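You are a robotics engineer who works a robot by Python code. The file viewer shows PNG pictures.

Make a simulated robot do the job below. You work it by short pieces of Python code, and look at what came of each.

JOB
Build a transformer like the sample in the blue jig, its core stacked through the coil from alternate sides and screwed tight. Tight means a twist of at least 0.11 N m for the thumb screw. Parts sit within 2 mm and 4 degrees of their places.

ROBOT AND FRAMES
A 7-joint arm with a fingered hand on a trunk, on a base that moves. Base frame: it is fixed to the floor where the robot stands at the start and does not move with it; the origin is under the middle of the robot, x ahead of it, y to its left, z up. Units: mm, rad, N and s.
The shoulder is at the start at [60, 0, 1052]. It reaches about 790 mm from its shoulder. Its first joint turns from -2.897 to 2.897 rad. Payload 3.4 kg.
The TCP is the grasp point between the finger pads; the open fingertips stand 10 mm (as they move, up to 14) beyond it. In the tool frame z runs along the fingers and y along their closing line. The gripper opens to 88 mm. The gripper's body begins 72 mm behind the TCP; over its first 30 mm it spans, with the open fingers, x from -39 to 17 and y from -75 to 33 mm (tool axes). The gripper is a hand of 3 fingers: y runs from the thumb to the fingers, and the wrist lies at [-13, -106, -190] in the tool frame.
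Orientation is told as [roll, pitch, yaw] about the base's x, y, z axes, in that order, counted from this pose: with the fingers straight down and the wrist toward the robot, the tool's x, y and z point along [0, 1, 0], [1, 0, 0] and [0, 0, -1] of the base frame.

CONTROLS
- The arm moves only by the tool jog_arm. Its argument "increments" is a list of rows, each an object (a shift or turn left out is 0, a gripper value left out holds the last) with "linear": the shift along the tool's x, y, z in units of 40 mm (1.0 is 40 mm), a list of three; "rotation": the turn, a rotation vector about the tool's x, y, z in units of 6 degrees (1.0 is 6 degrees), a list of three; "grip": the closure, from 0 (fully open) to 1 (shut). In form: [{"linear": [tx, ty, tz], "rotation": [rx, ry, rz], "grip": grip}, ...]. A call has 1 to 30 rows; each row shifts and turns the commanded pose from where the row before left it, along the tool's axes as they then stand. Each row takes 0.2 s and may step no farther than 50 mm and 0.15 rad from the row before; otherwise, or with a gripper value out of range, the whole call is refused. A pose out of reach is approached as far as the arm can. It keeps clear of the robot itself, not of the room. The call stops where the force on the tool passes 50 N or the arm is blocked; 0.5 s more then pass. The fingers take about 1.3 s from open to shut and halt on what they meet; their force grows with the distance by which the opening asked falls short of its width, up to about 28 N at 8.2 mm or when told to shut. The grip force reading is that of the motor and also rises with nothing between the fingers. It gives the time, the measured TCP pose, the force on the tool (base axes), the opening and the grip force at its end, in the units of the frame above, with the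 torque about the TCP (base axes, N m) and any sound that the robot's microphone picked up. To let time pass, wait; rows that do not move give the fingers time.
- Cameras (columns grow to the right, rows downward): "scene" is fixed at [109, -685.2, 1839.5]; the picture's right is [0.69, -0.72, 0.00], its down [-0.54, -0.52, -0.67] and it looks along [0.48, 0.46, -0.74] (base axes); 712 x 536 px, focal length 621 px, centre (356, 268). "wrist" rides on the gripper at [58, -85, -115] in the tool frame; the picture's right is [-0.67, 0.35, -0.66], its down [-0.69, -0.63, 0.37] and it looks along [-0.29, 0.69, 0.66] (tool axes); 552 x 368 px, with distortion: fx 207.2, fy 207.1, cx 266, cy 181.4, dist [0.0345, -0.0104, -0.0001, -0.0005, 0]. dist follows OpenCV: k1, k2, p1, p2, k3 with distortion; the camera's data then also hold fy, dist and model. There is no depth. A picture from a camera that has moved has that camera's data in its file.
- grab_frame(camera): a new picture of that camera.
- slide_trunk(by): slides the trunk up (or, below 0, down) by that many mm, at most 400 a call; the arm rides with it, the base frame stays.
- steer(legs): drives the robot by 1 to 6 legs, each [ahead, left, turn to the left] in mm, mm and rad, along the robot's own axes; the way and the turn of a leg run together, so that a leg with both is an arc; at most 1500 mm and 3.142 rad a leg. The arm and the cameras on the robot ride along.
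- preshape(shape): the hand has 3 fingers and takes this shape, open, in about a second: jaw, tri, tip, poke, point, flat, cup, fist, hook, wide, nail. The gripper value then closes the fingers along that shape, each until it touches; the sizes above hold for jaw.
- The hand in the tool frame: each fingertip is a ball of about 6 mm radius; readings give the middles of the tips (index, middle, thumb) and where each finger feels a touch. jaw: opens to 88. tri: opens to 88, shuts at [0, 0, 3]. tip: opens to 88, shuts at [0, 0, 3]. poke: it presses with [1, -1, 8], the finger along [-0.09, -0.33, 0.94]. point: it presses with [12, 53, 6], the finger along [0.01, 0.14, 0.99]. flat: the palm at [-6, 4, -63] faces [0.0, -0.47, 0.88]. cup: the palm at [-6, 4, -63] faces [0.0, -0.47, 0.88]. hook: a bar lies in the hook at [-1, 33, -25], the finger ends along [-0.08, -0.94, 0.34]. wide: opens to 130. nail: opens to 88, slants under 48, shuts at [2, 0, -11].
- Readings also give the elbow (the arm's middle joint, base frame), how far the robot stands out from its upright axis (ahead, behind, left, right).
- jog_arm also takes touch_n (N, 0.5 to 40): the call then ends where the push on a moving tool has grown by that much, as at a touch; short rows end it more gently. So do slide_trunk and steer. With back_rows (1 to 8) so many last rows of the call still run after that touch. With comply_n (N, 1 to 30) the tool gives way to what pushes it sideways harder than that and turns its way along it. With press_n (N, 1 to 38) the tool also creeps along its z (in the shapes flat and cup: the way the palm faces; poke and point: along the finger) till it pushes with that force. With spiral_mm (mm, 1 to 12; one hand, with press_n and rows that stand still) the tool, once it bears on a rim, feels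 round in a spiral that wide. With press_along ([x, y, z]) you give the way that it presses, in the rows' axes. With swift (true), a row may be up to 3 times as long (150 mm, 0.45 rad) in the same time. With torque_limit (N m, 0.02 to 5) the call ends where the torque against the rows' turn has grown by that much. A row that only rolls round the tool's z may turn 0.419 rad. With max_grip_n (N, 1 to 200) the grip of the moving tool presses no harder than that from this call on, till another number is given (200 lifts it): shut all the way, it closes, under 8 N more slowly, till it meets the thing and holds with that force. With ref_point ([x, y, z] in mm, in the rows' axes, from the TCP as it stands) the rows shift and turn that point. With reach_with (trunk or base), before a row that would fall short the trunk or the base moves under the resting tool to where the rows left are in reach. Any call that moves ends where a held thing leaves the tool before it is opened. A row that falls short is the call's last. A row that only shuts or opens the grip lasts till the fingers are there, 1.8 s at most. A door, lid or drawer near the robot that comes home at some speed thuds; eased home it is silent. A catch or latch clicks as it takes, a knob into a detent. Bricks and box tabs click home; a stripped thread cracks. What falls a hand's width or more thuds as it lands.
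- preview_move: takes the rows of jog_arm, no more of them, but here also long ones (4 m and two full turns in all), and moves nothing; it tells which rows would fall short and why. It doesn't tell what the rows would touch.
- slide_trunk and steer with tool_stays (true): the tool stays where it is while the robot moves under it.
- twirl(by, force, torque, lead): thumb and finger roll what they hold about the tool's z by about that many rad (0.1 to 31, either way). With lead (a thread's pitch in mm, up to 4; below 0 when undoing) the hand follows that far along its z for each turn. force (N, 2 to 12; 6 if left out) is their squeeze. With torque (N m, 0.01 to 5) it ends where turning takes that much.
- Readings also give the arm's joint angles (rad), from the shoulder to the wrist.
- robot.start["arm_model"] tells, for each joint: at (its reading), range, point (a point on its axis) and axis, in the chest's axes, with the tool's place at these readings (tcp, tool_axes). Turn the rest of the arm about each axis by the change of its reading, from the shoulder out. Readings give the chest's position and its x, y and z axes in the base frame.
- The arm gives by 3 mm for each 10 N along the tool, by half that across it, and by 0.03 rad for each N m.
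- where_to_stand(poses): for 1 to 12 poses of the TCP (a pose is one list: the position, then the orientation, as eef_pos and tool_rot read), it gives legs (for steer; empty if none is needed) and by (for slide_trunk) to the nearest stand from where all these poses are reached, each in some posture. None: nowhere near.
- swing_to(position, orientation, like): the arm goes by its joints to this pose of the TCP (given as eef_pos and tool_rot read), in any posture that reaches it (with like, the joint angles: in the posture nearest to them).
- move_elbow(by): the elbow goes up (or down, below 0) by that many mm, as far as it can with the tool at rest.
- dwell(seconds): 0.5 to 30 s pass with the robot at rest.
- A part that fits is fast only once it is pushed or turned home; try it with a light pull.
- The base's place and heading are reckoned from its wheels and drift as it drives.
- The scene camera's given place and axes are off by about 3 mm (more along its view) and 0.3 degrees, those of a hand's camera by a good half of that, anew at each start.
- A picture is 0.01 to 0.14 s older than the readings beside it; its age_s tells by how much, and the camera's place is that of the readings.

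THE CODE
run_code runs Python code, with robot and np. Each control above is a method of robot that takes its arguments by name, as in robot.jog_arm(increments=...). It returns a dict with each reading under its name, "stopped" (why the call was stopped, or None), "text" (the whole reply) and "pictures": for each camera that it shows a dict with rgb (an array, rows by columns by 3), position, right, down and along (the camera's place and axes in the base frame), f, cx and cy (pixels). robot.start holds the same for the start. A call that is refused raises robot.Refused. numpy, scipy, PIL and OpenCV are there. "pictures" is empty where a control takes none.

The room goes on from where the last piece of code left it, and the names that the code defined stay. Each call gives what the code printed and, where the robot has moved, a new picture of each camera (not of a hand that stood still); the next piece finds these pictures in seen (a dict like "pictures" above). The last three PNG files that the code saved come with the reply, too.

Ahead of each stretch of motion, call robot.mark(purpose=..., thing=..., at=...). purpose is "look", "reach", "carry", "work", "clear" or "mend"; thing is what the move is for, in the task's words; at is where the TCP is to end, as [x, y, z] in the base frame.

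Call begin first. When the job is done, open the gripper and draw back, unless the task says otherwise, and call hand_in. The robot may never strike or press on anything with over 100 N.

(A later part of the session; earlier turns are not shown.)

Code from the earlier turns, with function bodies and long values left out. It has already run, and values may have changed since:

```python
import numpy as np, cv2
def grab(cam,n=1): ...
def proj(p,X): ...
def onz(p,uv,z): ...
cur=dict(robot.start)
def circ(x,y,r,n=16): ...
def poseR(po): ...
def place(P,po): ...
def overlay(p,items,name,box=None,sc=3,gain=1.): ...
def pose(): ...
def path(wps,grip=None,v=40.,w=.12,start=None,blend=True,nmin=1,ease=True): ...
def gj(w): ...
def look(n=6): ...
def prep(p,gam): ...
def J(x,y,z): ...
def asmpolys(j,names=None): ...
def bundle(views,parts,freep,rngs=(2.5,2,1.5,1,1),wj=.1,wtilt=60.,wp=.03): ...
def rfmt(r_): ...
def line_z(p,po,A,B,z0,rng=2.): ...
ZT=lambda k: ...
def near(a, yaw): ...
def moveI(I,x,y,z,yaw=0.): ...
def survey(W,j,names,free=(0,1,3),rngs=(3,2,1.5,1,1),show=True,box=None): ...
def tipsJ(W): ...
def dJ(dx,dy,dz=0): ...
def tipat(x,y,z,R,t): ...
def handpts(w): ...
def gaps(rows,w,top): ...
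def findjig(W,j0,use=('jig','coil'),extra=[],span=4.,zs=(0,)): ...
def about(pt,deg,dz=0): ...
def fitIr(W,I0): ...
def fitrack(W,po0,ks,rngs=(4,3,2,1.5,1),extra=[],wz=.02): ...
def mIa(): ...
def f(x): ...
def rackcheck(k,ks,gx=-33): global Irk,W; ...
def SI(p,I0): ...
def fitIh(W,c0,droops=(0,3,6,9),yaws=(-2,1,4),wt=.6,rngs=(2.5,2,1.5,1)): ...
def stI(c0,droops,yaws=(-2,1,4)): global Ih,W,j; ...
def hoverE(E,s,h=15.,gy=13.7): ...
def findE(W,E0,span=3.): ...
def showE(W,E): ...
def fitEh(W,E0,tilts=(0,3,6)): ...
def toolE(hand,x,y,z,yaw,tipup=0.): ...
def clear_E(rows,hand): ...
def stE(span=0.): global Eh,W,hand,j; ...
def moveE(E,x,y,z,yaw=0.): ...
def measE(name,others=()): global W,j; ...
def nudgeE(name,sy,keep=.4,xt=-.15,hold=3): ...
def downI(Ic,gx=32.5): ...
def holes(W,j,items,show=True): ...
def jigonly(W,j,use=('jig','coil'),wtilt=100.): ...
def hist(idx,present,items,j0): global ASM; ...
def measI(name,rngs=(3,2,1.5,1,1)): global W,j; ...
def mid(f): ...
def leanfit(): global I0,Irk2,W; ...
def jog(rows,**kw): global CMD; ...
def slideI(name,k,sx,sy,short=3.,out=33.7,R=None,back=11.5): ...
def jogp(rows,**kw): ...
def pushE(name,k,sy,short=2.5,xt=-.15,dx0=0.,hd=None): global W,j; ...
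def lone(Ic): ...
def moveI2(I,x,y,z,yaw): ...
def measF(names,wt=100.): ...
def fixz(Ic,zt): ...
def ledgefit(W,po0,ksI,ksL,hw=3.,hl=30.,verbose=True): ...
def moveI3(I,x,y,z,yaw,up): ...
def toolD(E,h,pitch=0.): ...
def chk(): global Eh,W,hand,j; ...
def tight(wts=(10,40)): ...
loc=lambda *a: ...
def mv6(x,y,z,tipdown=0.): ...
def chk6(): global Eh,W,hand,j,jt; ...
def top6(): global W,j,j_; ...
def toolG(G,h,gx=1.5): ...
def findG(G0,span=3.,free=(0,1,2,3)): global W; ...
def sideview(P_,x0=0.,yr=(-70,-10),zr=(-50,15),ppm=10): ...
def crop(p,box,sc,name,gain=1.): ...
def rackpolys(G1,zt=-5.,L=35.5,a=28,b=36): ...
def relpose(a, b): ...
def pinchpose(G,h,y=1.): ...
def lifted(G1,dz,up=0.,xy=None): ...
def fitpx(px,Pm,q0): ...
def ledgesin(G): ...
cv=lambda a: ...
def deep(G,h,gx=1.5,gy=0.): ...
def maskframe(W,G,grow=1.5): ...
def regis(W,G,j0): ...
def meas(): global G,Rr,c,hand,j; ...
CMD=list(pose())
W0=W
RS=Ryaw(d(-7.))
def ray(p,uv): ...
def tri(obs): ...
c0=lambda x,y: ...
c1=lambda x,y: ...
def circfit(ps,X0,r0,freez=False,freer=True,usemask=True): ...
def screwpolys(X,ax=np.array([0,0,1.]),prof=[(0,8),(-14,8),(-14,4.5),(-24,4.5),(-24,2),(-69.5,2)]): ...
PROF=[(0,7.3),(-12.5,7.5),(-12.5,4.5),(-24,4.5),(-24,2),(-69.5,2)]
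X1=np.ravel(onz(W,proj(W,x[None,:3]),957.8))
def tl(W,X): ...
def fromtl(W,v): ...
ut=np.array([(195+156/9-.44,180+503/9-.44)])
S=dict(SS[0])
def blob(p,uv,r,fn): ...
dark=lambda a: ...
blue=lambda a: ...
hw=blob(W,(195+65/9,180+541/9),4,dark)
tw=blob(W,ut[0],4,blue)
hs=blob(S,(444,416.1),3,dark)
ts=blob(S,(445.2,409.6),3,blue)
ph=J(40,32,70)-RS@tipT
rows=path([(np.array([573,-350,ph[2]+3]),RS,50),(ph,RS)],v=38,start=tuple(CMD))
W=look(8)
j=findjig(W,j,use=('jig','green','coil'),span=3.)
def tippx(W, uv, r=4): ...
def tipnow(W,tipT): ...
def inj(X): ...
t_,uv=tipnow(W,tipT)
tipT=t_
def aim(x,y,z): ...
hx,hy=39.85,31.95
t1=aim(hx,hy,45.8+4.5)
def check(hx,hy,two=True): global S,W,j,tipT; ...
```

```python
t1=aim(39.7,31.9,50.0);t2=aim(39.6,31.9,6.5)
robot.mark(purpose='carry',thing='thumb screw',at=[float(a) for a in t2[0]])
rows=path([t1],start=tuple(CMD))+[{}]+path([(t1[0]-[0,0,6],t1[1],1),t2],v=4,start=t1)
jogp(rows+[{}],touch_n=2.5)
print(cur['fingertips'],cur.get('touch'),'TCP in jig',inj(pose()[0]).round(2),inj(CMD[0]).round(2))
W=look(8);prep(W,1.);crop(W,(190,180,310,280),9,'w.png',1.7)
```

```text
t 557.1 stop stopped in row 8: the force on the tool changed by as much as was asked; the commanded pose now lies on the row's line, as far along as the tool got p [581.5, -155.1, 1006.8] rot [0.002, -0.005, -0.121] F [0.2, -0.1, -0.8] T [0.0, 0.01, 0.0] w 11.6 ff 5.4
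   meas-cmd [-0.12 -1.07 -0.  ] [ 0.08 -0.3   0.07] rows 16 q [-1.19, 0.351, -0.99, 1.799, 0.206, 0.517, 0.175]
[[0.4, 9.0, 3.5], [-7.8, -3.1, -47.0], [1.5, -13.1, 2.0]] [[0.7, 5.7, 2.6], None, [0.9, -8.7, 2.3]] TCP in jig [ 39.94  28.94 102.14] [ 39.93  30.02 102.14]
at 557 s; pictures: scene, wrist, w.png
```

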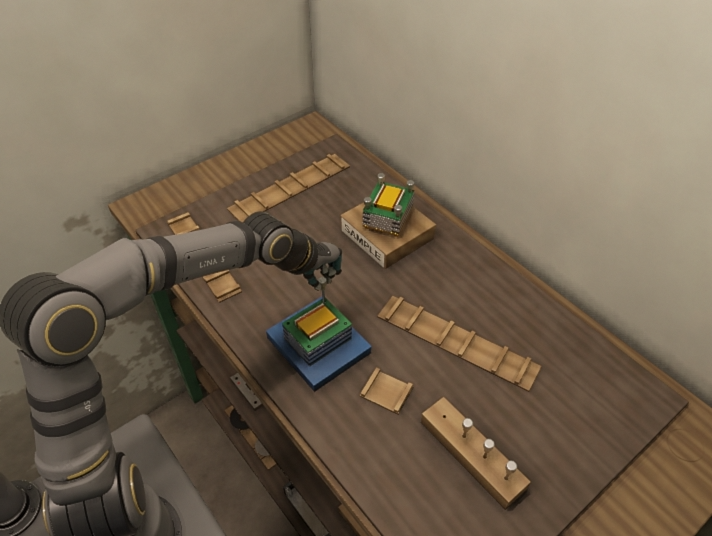

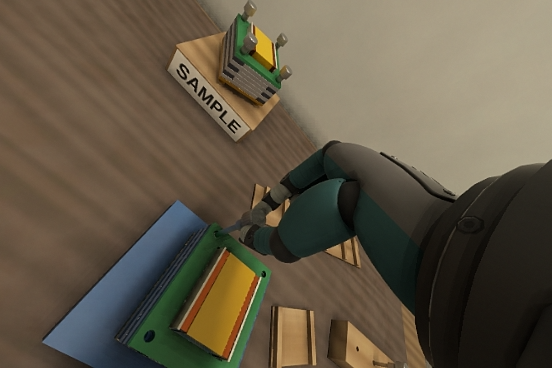

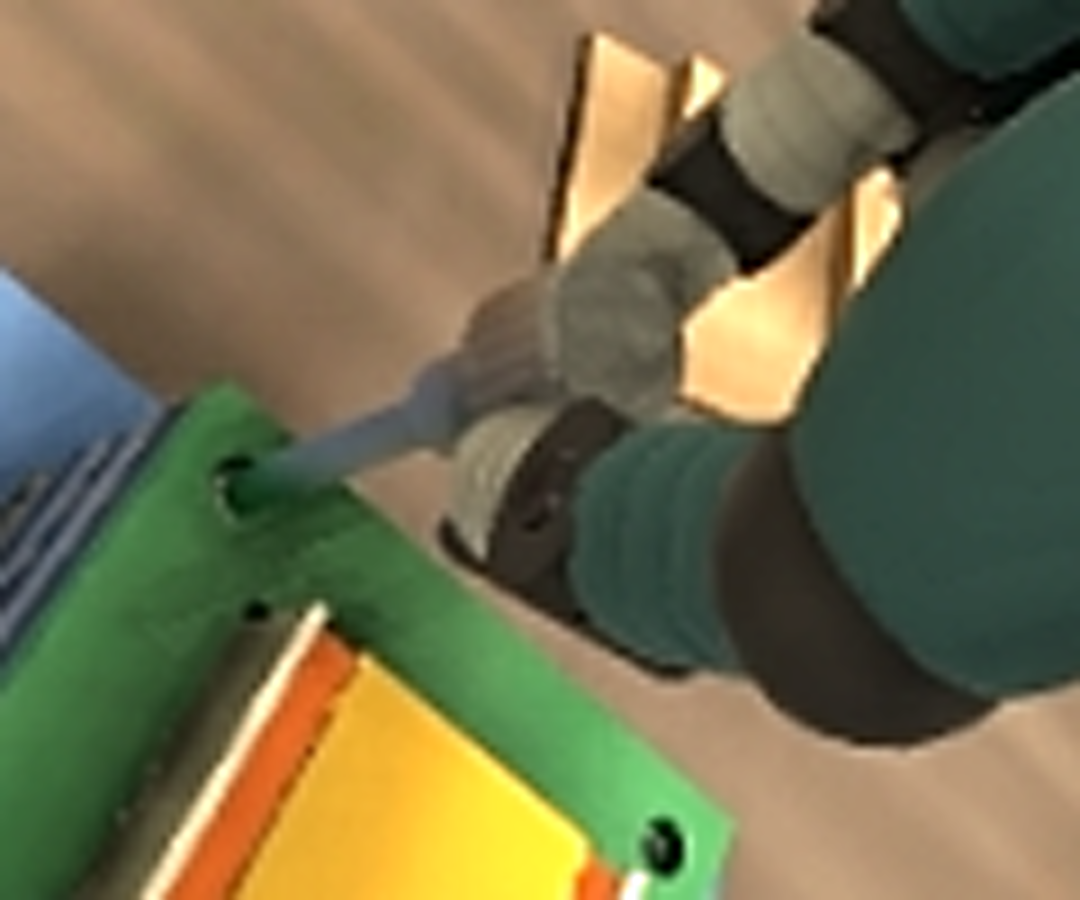

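```python
j=findjig(W,j,use=('jig','green','coil'),span=.8)
xx,n_,m_=circfit([W],fromtl(W,[1.,-.6,-3.3]),7.1,freer=False,usemask=False);print('head',tl(W,xx[:3]).round(2),inj(xx[:3]).round(2))
t2=(CMD[0]+(J(39.7,31.9,0)-xx[:3])*[1,1,0]*.7,CMD[1]);t2[0][2]=j[2]+72.
jogp(path([t2],v=4,start=tuple(CMD))+[{}],touch_n=3)
print(cur['fingertips'],cur.get('touch'),'TCP in jig',inj(pose()[0]).round(2),inj(CMD[0]).round(2))
W=look(8);prep(W,1.);crop(W,(190,180,310,280),9,'w.png',1.7)
```

```text
jig 538.66 -178.84 904.76 yaw -7.15 {'n': 510, 'med': 0.191, 'inl': 0.82}
head [ 1.27  1.11 -3.29] [ 40.62  31.24 105.34]
t 559.6 stop None p [581.5, -153.6, 977.2] rot [0.002, -0.005, -0.121] F [0.0, 1.0, 0.0] T [-0.02, 0.01, 0.0] w 8.7 ff 3.4
   meas-cmd [ 0.46 -0.11  0.44] [ 0.08 -0.3   0.07] rows 11 q [-1.136, 0.389, -0.927, 1.845, 0.253, 0.435, 0.147]
[[1.6, 9.7, 4.1], [-7.8, -3.1, -47.0], [1.3, -12.0, 1.8]] [[1.7, 5.7, 4.4], None, [2.1, -8.3, 2.0]] TCP in jig [39.36 30.38 72.44] [38.89 30.43 72.  ]
at 560 s; pictures: scene, wrist, w.png
```

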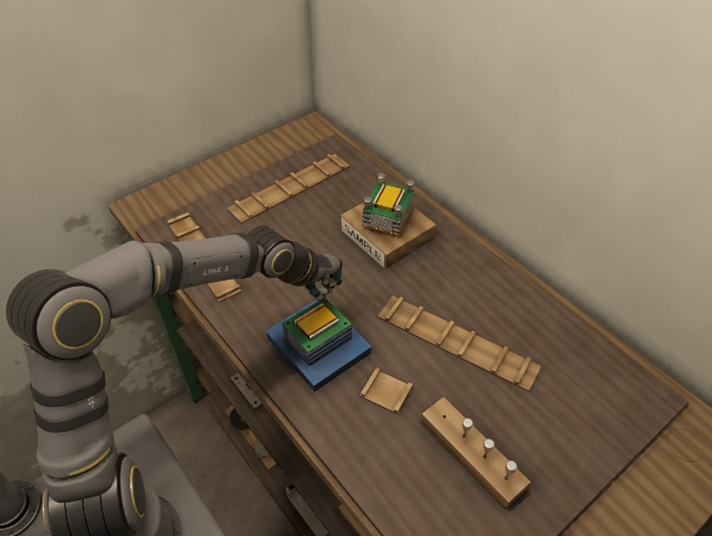

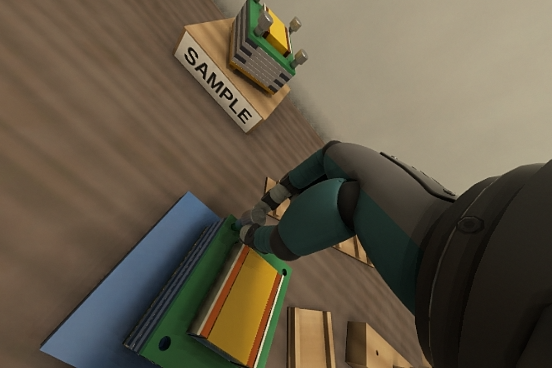

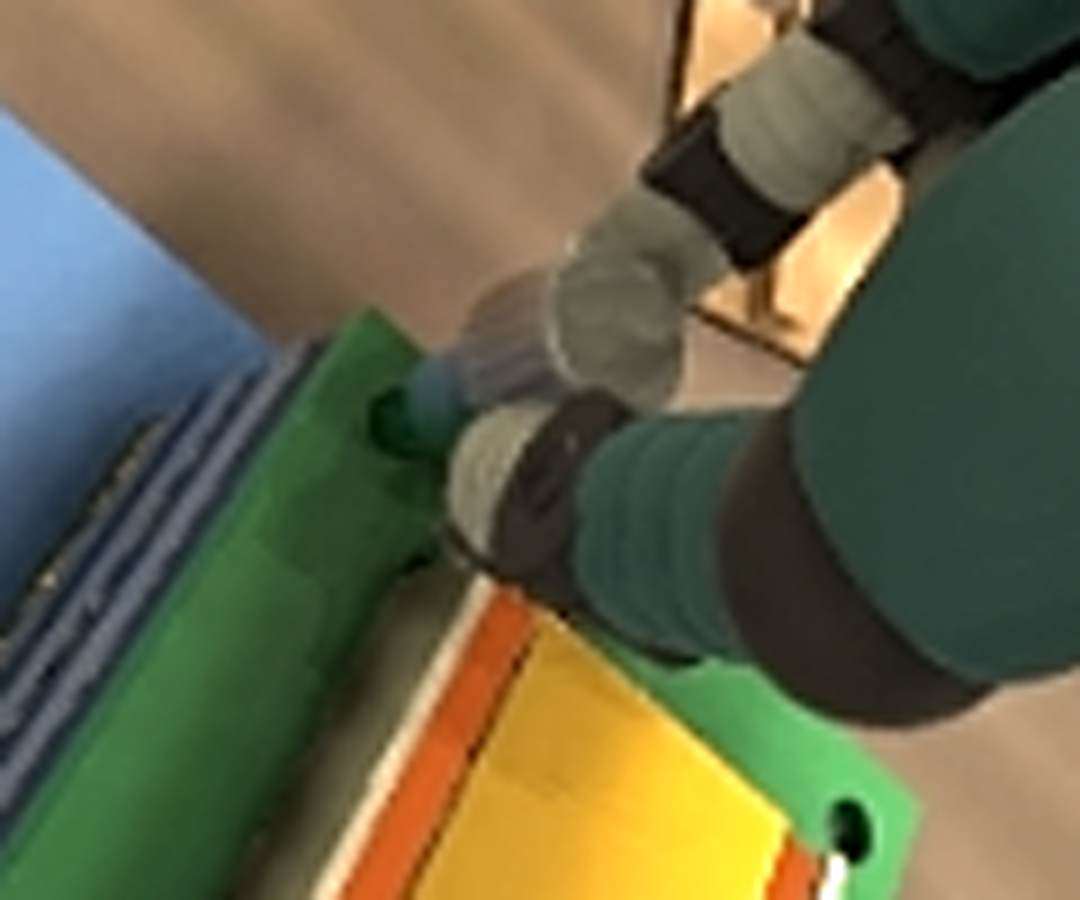

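```python
j=findjig(W,j,use=('jig','green','coil'),span=.8)
jogp([{'linear':[0,0,1/40]}]*6+[{}],touch_n=2)
print(cur['fingertips'],cur.get('touch'),'TCP in jig',inj(pose()[0]).round(2),inj(CMD[0]).round(2))
W=look(8);prep(W,1.);j=findjig(W,j,use=('jig','green','coil'),span=.8)
def headray(W,hx,hy,z0):
    xx,n_,m_=circfit([W],J(hx,hy,z0),7.1,freer=False,usemask=False)
    o=inj(W['position']);v=inj(xx[:3])-o;t=np.dot(np.array([hx,hy])-o[:2],v[:2])/np.dot(v[:2],v[:2]);P=o+t*v
    return P,xx
P_,xx=headray(W,39.7,31.9,inj(CMD[0])[2]+3.3);print('head in jig',P_.round(2),'tool',tl(W,J(*P_)).round(2))
overlay(W,[screwpolys(J(*P_),prof=PROF[:4]),[place(np.c_[circ(40.2,32,3.),np.full(16,45.8)],j)]],'w.png',gain=1.7,box=(215,190,285,250),sc=15)
```

```text
jig 537.75 -178.29 903.36 yaw -7.09 {'n': 459, 'med': 0.19, 'inl': 0.9}
t 560.7 stop stopped in row 3: the force on the tool changed by as much as was asked; the commanded pose now lies on the row's line, as far along as the tool got p [580.8, -152.2, 977.1] rot [0.002, -0.005, -0.121] F [-0.4, 0.1, 1.0] T [0.01, -0.01, -0.01] w 9.0 ff 5.9
   meas-cmd [-0.24  1.29  0.34] [ 0.08 -0.3   0.07] rows 7 q [-1.136, 0.391, -0.925, 1.843, 0.251, 0.435, 0.15]
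[[1.1, 9.1, 4.0], [-7.9, -1.6, -48.9], [1.1, -13.2, 2.3]] [[0.5, 5.9, 4.2], None, [0.1, -7.6, 1.6]] TCP in jig [39.5  31.21 73.74] [39.9  29.96 73.4 ]
jig 537.88 -179.21 903.82 yaw -7.06 {'n': 448, 'med': 0.163, 'inl': 0.9}
head in jig [40.08 32.49 76.72] tool [ 1.67  0.43 -3.77]
at 561 s; pictures: scene, wrist, w.png
```

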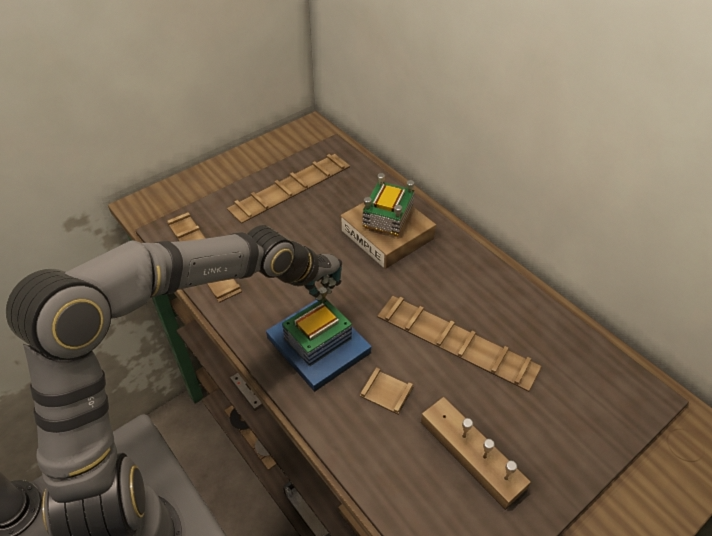

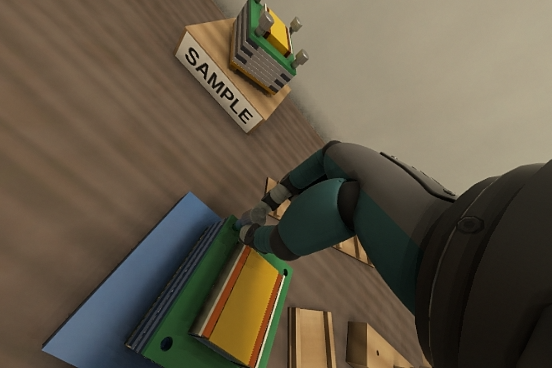

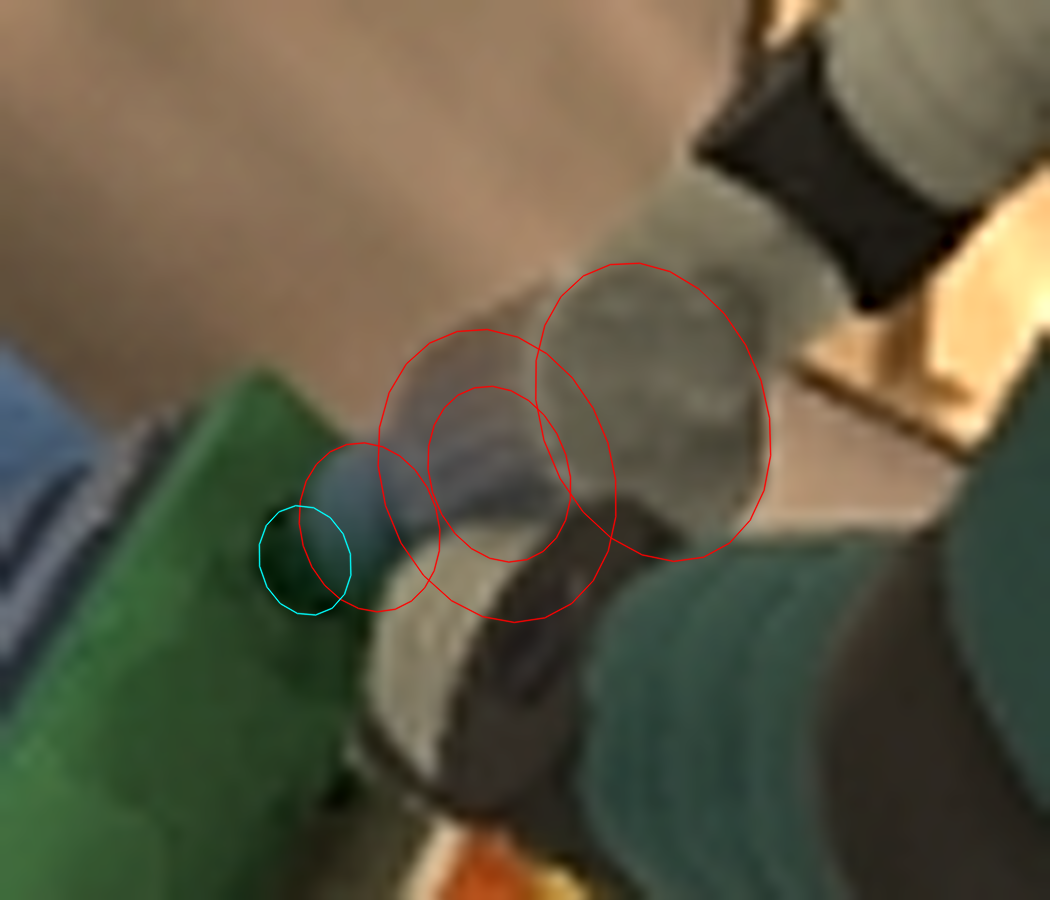

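```python
HEAD={'++':P_.copy()};JREG={'++':j.copy()}
SCW=[np.array(a) for a in[(569.5,-446.2,957.8),(564.0,-490.9,957.8),(558.4,-535.5,957.8),(552.9,-580.2,957.8)]]
def fetch(k,via=[]):
    global W
    ph=SCW[k]+[0,0,20]
    robot.mark(purpose='clear',thing='thumb screw',at=[float(a) for a in CMD[0]+[0,0,30]])
    jog([{'grip':gj(31)}])
    robot.mark(purpose='reach',thing='thumb screw',at=[float(a) for a in ph])
    jogp(path([(np.r_[CMD[0][:2],1008.],RS,12)]+via+[(ph+[0,20,16],RS,25),(ph,RS)],v=38,start=tuple(CMD))+[{}]*2)
    W=look(8);prep(W,1.)
    xx,n_,m_=circfit([W],SCW[k],7.1,freer=False);print('screw',xx.round(2),n_,round(m_,2),'tool',tl(W,xx[:3]).round(2),cur['fingertips'])
    u=proj(W,xx[:3])[0].astype(int);overlay(W,[screwpolys(xx[:3],prof=PROF[:4]+[(-46,2.7)])],'w.png',gain=1.6,box=(u[0]-50,u[1]-30,u[0]+40,u[1]+40),sc=11)
    return xx[:3]
X=fetch(1)
```

```text
t 562.4 stop None p [581.6, -152.6, 977.2] rot [0.002, -0.005, -0.121] F [-0.4, -0.3, -0.4] T [0.0, 0.0, -0.02] w 29.3 ff 0.1
   meas-cmd [0.56 0.89 0.44] [ 0.08 -0.3   0.07] rows 1 q [-1.136, 0.389, -0.927, 1.845, 0.251, 0.435, 0.148]
t 565.3 stop None p [565.3, -489.9, 977.7] rot [0.003, -0.003, -0.117] F [-0.1, -0.6, 0.4] T [0.03, 0.06, 0.02] w 29.3 ff 0.0
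   meas-cmd [ 1.3  1.  -0.1] [ 0.15 -0.19  0.3 ] rows 14 q [0.003, 0.529, -0.637, 1.567, 0.965, 0.744, -1.1]
screw [ 564.19 -492.62  957.8     7.1 ] [37] 0.09 tool [-1.76  0.32 20.  ] [[1.6, 20.6, 4.0], [-7.4, -3.5, -39.9], [0.1, -22.1, 3.1]]
at 565 s; pictures: scene, wrist, w.png
```

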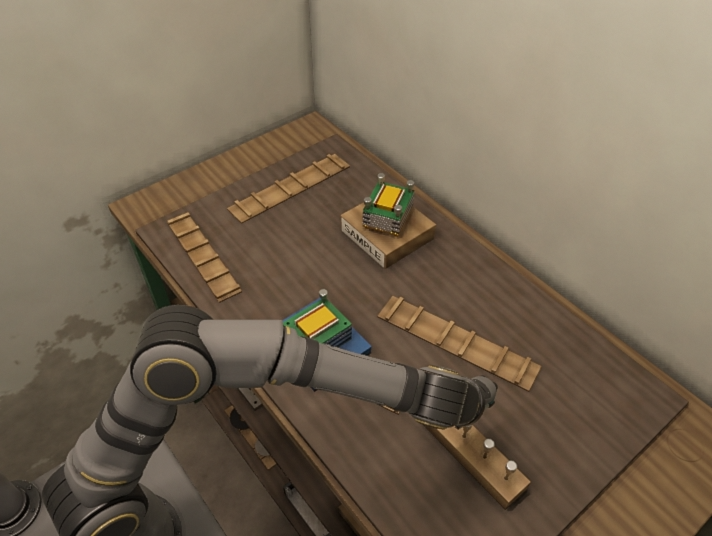

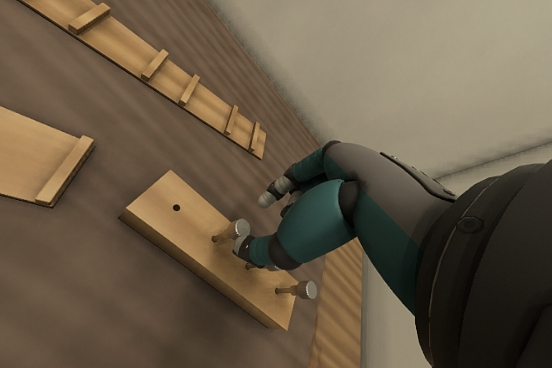

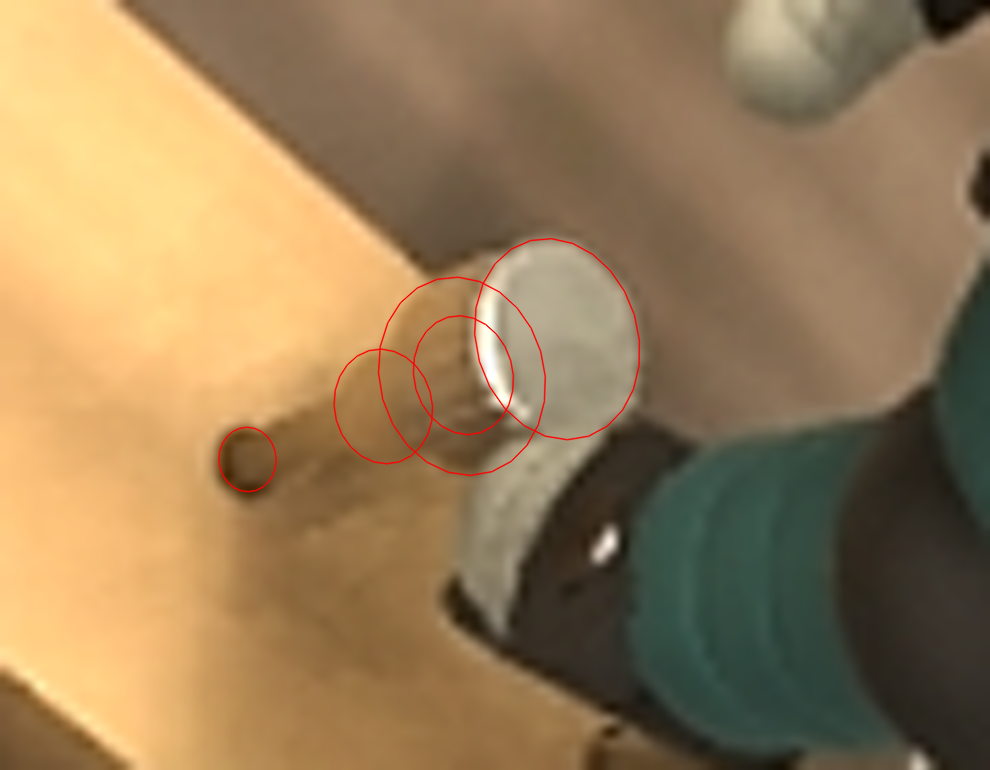

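```python
def takeandcarry(X,hx,hy,zh=61.):
    global W,j,tipT
    pg=X+[0,0,-3]-RS@[.4,-.3,0]
    robot.mark(purpose='reach',thing='thumb screw',at=[float(a) for a in pg])
    jogp(path([(pg+[0,0,12],RS,4),(pg,RS)],v=12,start=tuple(CMD))+[{},{'grip':1.0},{}],max_grip_n=9)
    print(cur['fingertips'],cur.get('touch'));t_=cur.get('touch');assert t_ and t_[0] and t_[2] and abs(t_[0][0])<3.5 and abs(t_[2][0])<3.5
    tipT=np.array([1.,0,65.5]);ph=J(hx,hy,zh)-RS@tipT;zc=j[2]+71+65.5
    robot.mark(purpose='carry',thing='thumb screw',at=[float(a) for a in ph])
    r1=path([(pg+[0,0,30],RS)],v=11,start=tuple(CMD),ease=False)
    r2=path([(pg+[0,0,62],RS,22),(np.r_[(pg[:2]*.6+ph[:2]*.4),zc],RS,40),(np.r_[ph[:2],zc],RS,9),(ph,RS)],v=38,start=(pg+[0,0,30],RS))
    jogp(r1+r2+[{}]*2)
    W=look(8);prep(W,1.);j=findjig(W,j,use=('jig','green','coil'),span=2.)
    tipT,uv=tipnow(W,tipT);print('tip in tool',tipT.round(2),'in jig',inj(fromtl(W,tipT)).round(2),cur['fingertips'],cur.get('touch'))
    u=uv.astype(int);overlay(W,[asmpolys(j,['green']),screwpolys(fromtl(W,tipT),prof=[(0,2)])],'w.png',gain=1.7,box=(u[0]-35,u[1]-45,u[0]+65,u[1]+35),sc=10)
    return holes(W,j,[('++',40,32,45.8),('-+',-40,32,45.8),('+-',40,-32,45.8),('--',-40,-32,45.8)])
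hs_=takeandcarry(X,-40.1,32.3)
```

```text
t 568.2 stop None p [565.0, -492.1, 954.6] rot [0.0, -0.006, -0.121] F [-0.2, -0.3, 0.2] T [-0.02, 0.01, 0.01] w 7.5 ff 9.4
   meas-cmd [ 0.56  0.96 -0.2 ] [-0.04 -0.34  0.07] rows 7 q [0.038, 0.564, -0.595, 1.587, 1.021, 0.7, -1.166]
[[1.5, 7.6, 4.0], [-7.9, -3.1, -45.1], [0.1, -13.8, 2.7]] [[1.5, 5.0, 4.3], None, [1.1, -10.2, 1.8]]
t 572.0 stop None p [500.8, -141.9, 1031.6] rot [0.003, 0.0, -0.12] F [0.5, -0.1, -0.3] T [-0.02, -0.01, 0.0] w 7.5 ff 8.7
   meas-cmd [-1.13  1.32  1.28] [ 0.17 -0.02  0.12] rows 17 q [-0.721, -0.087, -0.279, 2.07, -0.492, 0.609, 0.759]
jig 539.03 -178.52 904.62 yaw -7.14 {'n': 527, 'med': 0.096, 'inl': 0.91}
tip in tool [ 1.05 -1.81 65.5 ] in jig [-43.02  31.71  60.21] [[1.5, 7.6, 4.0], [-7.1, -2.5, -49.2], [0.3, -13.0, 2.1]] [[0.9, 4.8, 4.1], None, [0.9, -8.9, 3.1]]
  ++ x 40.27 y 31.94 r 3.54 n 13 | per mm of z: -0.85 0.28
  -+ x -40.00 y 32.29 r 3.00 n 16 | per mm of z: -0.44 0.28
  -- x -40.39 y -31.61 r 2.98 n 16 | per mm of z: -0.44 0.61
at 572 s; pictures: scene, wrist, w.png
```

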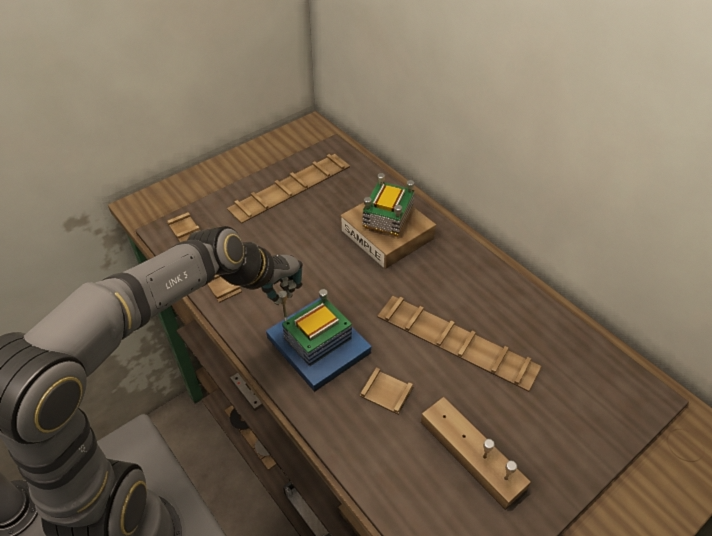

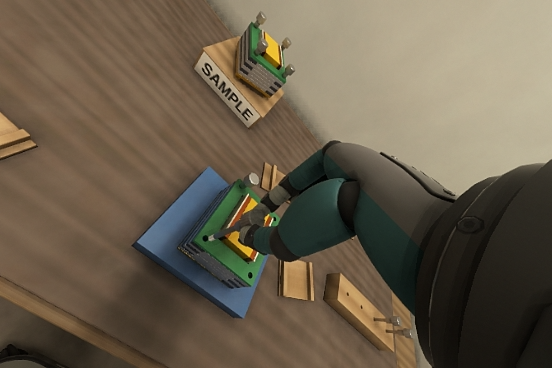

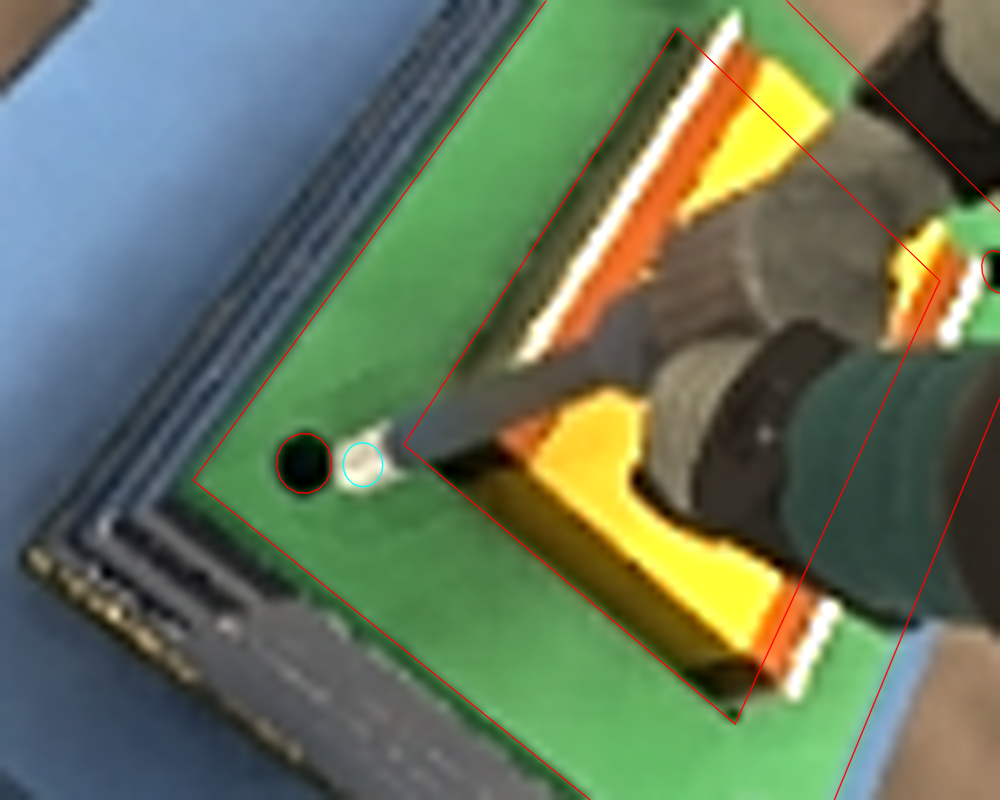

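```python
hx,hy=-40.2,32.1
t1=aim(hx,hy,50.8)
robot.mark(purpose='carry',thing='thumb screw',at=[float(a) for a in t1[0]])
jogp(path([t1],v=5,start=tuple(CMD))+[{}]*3);check(hx,hy)
```

```text
t 573.4 stop None p [504.4, -142.6, 1021.3] rot [0.003, 0.0, -0.12] F [-0.2, -0.1, -0.5] T [0.02, -0.01, 0.01] w 7.5 ff 9.1
   meas-cmd [-0.41  0.34  0.38] [ 0.17 -0.02  0.12] rows 7 q [-0.716, -0.061, -0.281, 2.077, -0.497, 0.578, 0.77]
jig 538.48 -178.48 904.67 yaw -7.12 {'n': 501, 'med': 0.102, 'inl': 0.91}
tip in tool [ 1.09 -2.01 65.5 ] in jig [-39.83  32.43  50.75] off [0.37 0.33] [[1.5, 7.6, 4.0], [-7.1, -2.5, -49.2], [0.3, -13.0, 2.1]] [[1.0, 5.5, 3.8], None, [1.6, -8.7, 2.8]]
scene box 268 297
at 573 s; pictures: scene, wrist, w.png, s.png
```

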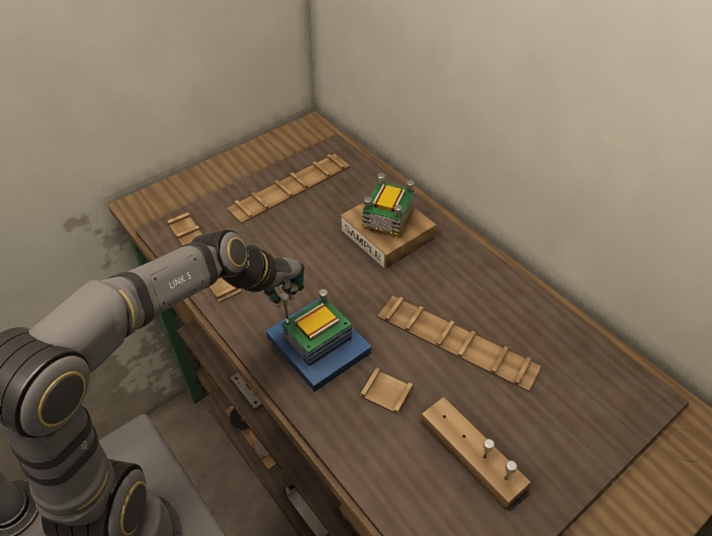

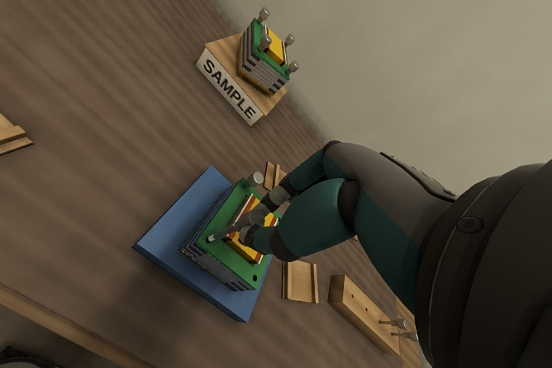

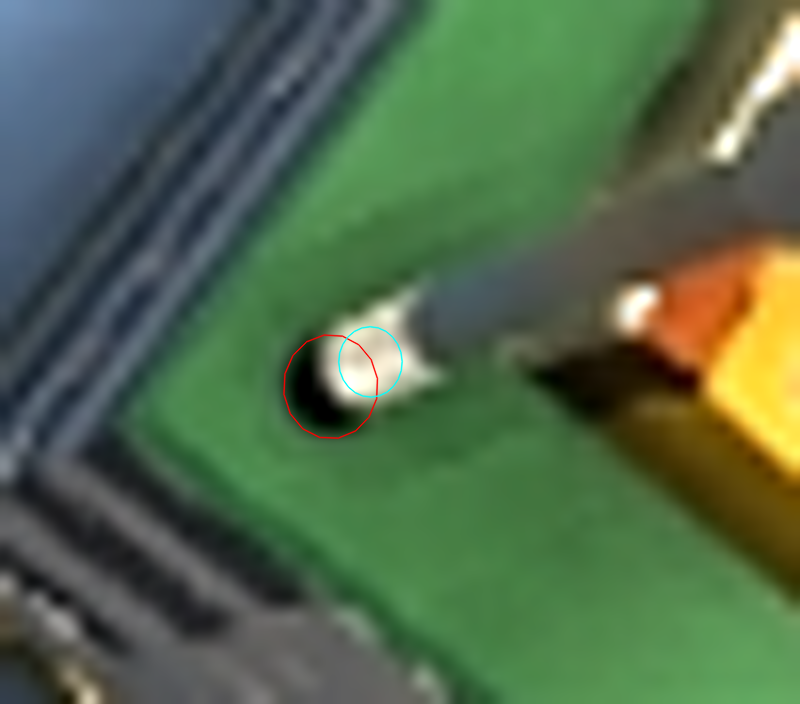

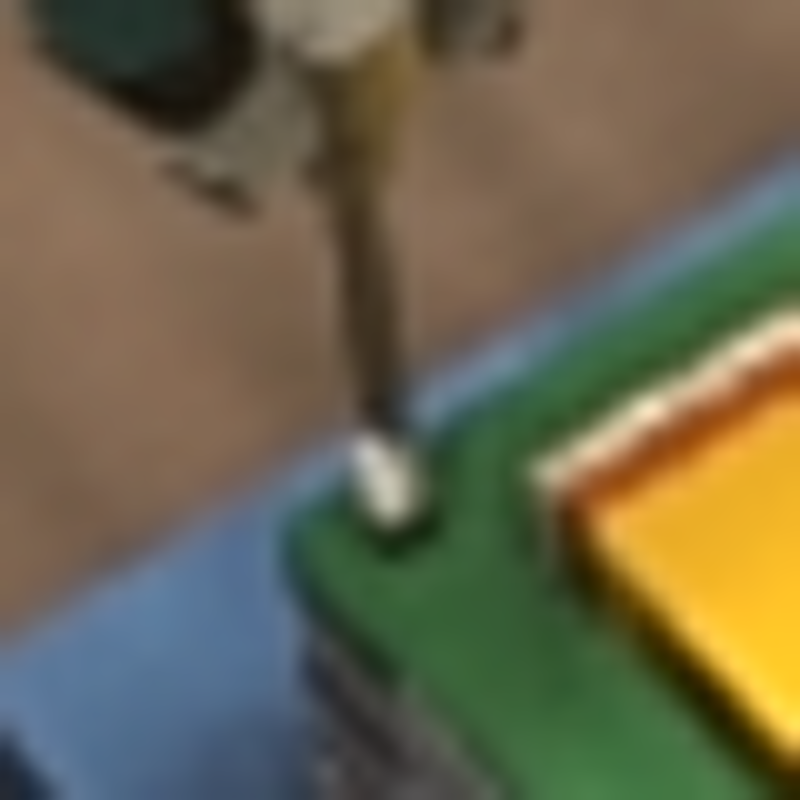

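```python
def feed(hx,hy,tn=3.):
    global W,j,P_
    z0=inj(fromtl(W,tipT))[2]
    t1=aim(hx,hy,z0-1.2);t2=aim(hx,hy,5.)
    robot.mark(purpose='carry',thing='thumb screw',at=[float(a) for a in t2[0]])
    rows=path([t1],start=tuple(CMD))+path([(t1[0]-[0,0,6],t1[1],1),t2],v=4,start=t1)
    jogp(rows+[{}],touch_n=tn);after(hx,hy)
def after(hx,hy):
    global W,j,P_
    W=look(8);prep(W,1.);j=findjig(W,j,use=('jig','green','coil'),span=.8)
    print(cur['fingertips'],cur.get('touch'),'TCP in jig',inj(CMD[0]).round(2))
    P_,xx=headray(W,hx,hy,inj(CMD[0])[2]+3.3);print('head in jig',P_.round(2),'tool',tl(W,J(*P_)).round(2))
    overlay(W,[screwpolys(J(*P_),prof=PROF[:4]),[place(np.c_[circ(hx,hy,3.),np.full(16,45.8)],j)]],'w.png',gain=1.7,box=(200,185,290,255),sc=12)
feed(-40.3,32.0)
```

```text
t 575.6 stop stopped in row 8: the force on the tool changed by as much as was asked; the commanded pose now lies on the row's line, as far along as the tool got p [505.1, -142.1, 1002.1] rot [0.003, 0.0, -0.12] F [0.6, -0.7, 1.2] T [0.01, 0.0, -0.01] w 6.1 ff 9.1
   meas-cmd [0.78 0.96 0.  ] [ 0.17 -0.02  0.12] rows 15 q [-0.707, -0.035, -0.276, 2.112, -0.532, 0.52, 0.817]
jig 538.16 -178.78 904.38 yaw -7.09 {'n': 403, 'med': 0.098, 'inl': 0.9}
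[[1.8, 8.7, 4.2], [-7.1, -2.5, -49.2], [0.6, -11.8, 1.0]] [[1.7, 6.1, 3.7], None, [1.8, -8.6, 2.6]] TCP in jig [-38.    31.28  97.72]
head in jig [-39.08  33.88 101.5 ] tool [ 2.62 -1.07 -3.77]
at 576 s; pictures: scene, wrist, w.png
```

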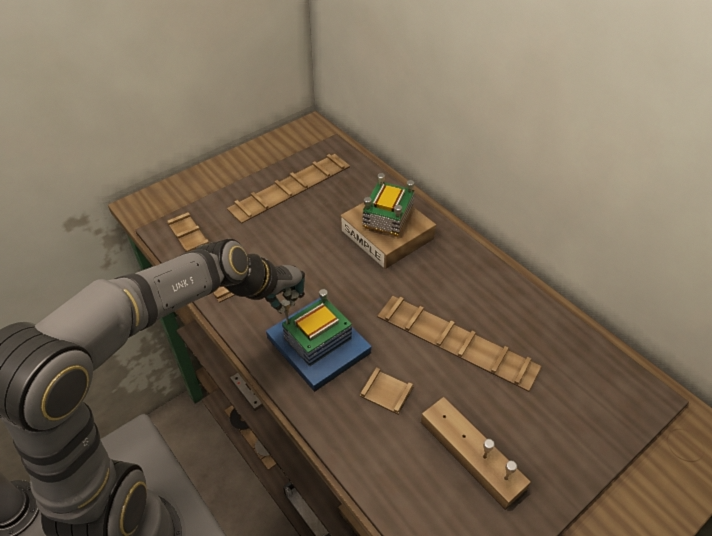

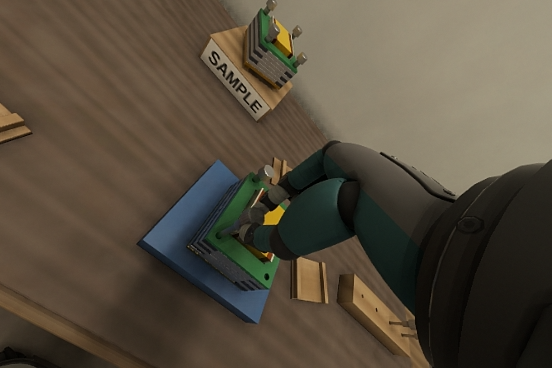

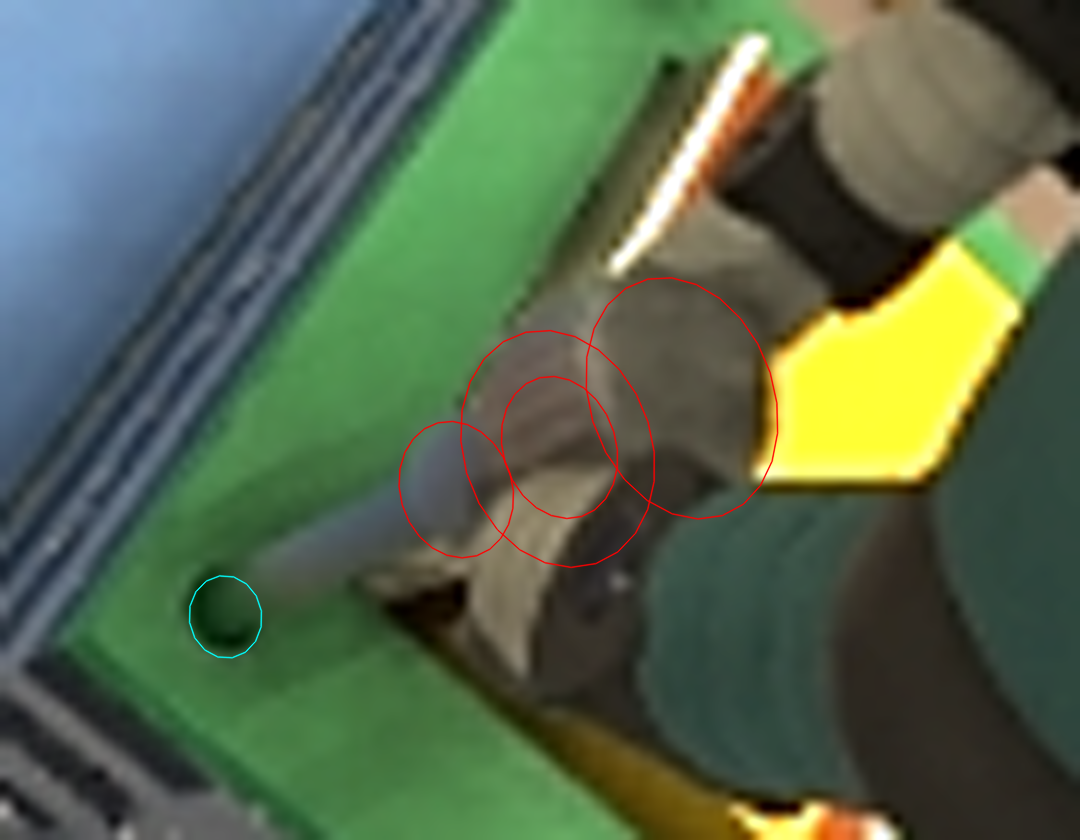

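```python
def goon(hx,hy,k=1.,tn=3.):
    dv=poseR(j)@np.r_[(np.array([hx,hy])-P_[:2])*k,0];p1=CMD[0]+dv+[0,0,.5];p2=p1.copy();p2[2]=j[2]+70.5
    jogp(path([(p1,CMD[1])],start=tuple(CMD))+[{}]+path([(p2,CMD[1])],v=4,start=(p1,CMD[1]))+[{}],touch_n=tn);after(hx,hy)
goon(-40.35,31.95,.9)
```

```text
t 577.1 stop stopped in row 5: the force on the tool changed by as much as was asked; the commanded pose now lies on the row's line, as far along as the tool got p [502.3, -142.7, 1002.0] rot [0.005, 0.0, -0.12] F [1.2, 0.3, 0.4] T [-0.01, -0.03, 0.0] w 6.3 ff 8.6
   meas-cmd [-1.4   1.08 -0.33] [ 0.28 -0.03  0.12] rows 12 q [-0.703, -0.044, -0.274, 2.122, -0.538, 0.518, 0.819]
jig 539.44 -177.88 904.57 yaw -7.10 {'n': 408, 'med': 0.097, 'inl': 0.87}
[[2.9, 9.2, 4.0], [-7.1, -2.5, -49.2], [0.6, -11.8, 1.0]] [[2.4, 4.6, 3.8], None, [2.0, -8.9, 2.3]] TCP in jig [-39.68  29.42  97.76]
head in jig [-39.99  32.52 101.16] tool [ 3.11 -0.3  -3.38]
at 577 s; pictures: scene, wrist, w.png
```

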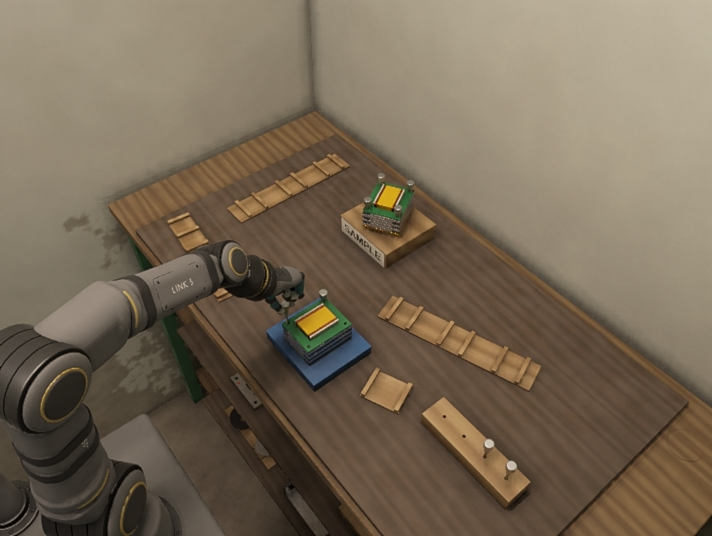

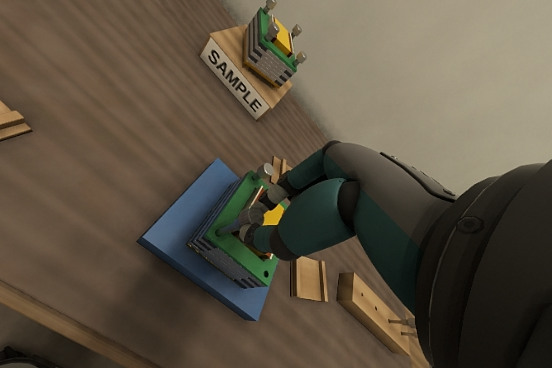

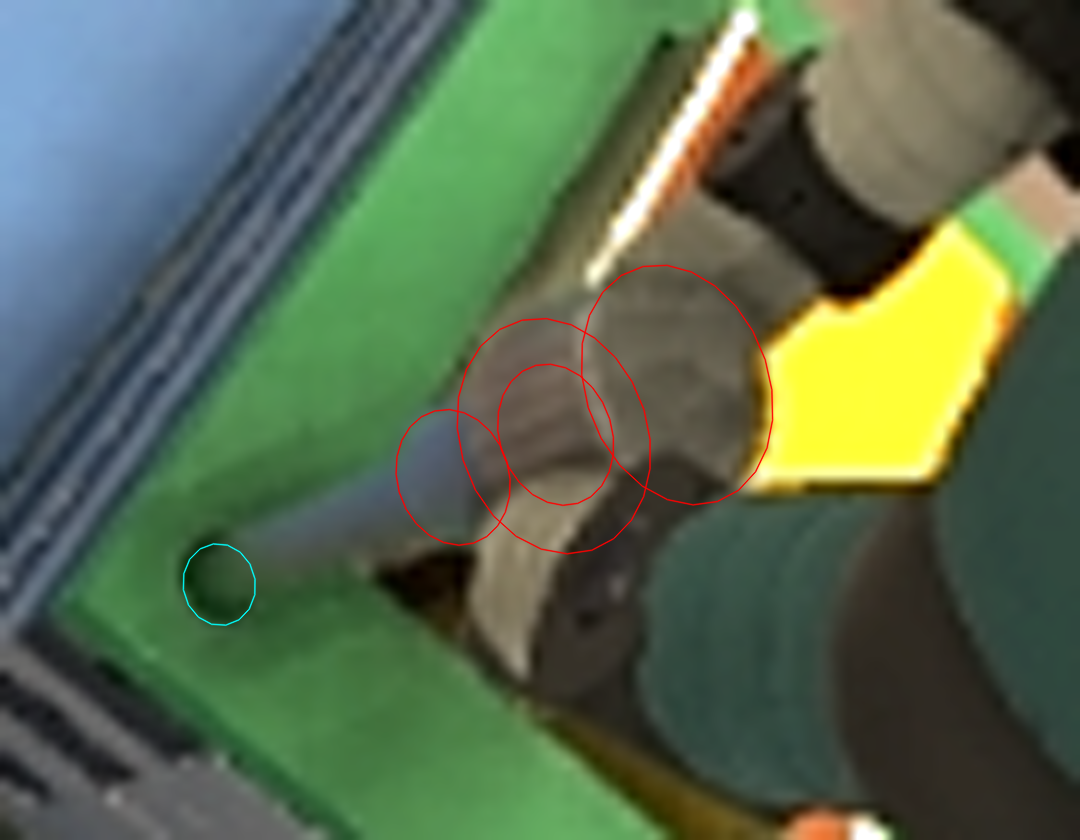

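```python
def retry(dx,dy,hx,hy,tn=3.,up=2.5):
    p0=CMD[0]+[0,0,up];p1=p0+poseR(j)@[dx,dy,0];p2=p1.copy();p2[2]=j[2]+70.5;R_=CMD[1]
    jogp(path([(p0,R_)],start=tuple(CMD))+[{}]+path([(p1,R_)],start=(p0,R_))+[{}]+path([(p2,R_)],v=4,start=(p1,R_))+[{}],touch_n=tn);after(hx,hy)
retry(-.9,-1.1,-40.35,31.95)
```

```text
t 579.5 stop stopped in row 9: the force on the tool changed by as much as was asked; the commanded pose now lies on the row's line, as far along as the tool got p [502.4, -145.5, 996.0] rot [0.005, 0.0, -0.12] F [1.0, -0.4, 0.7] T [-0.04, -0.07, -0.01] w 6.7 ff 8.7
   meas-cmd [-0.27 -0.73  0.  ] [ 0.28 -0.03  0.12] rows 14 q [-0.696, -0.038, -0.272, 2.138, -0.55, 0.497, 0.833]
jig 539.01 -177.63 904.15 yaw -7.08 {'n': 392, 'med': 0.119, 'inl': 0.91}
[[2.9, 9.2, 4.0], [-7.1, -2.5, -49.2], [2.2, -13.4, 2.6]] [[2.6, 4.7, 3.1], None, [2.5, -9.2, 1.9]] TCP in jig [-40.11  28.13  91.85]
head in jig [-40.44  31.8   95.54] tool [ 3.69 -0.31 -3.67]
at 579 s; pictures: scene, wrist, w.png
```

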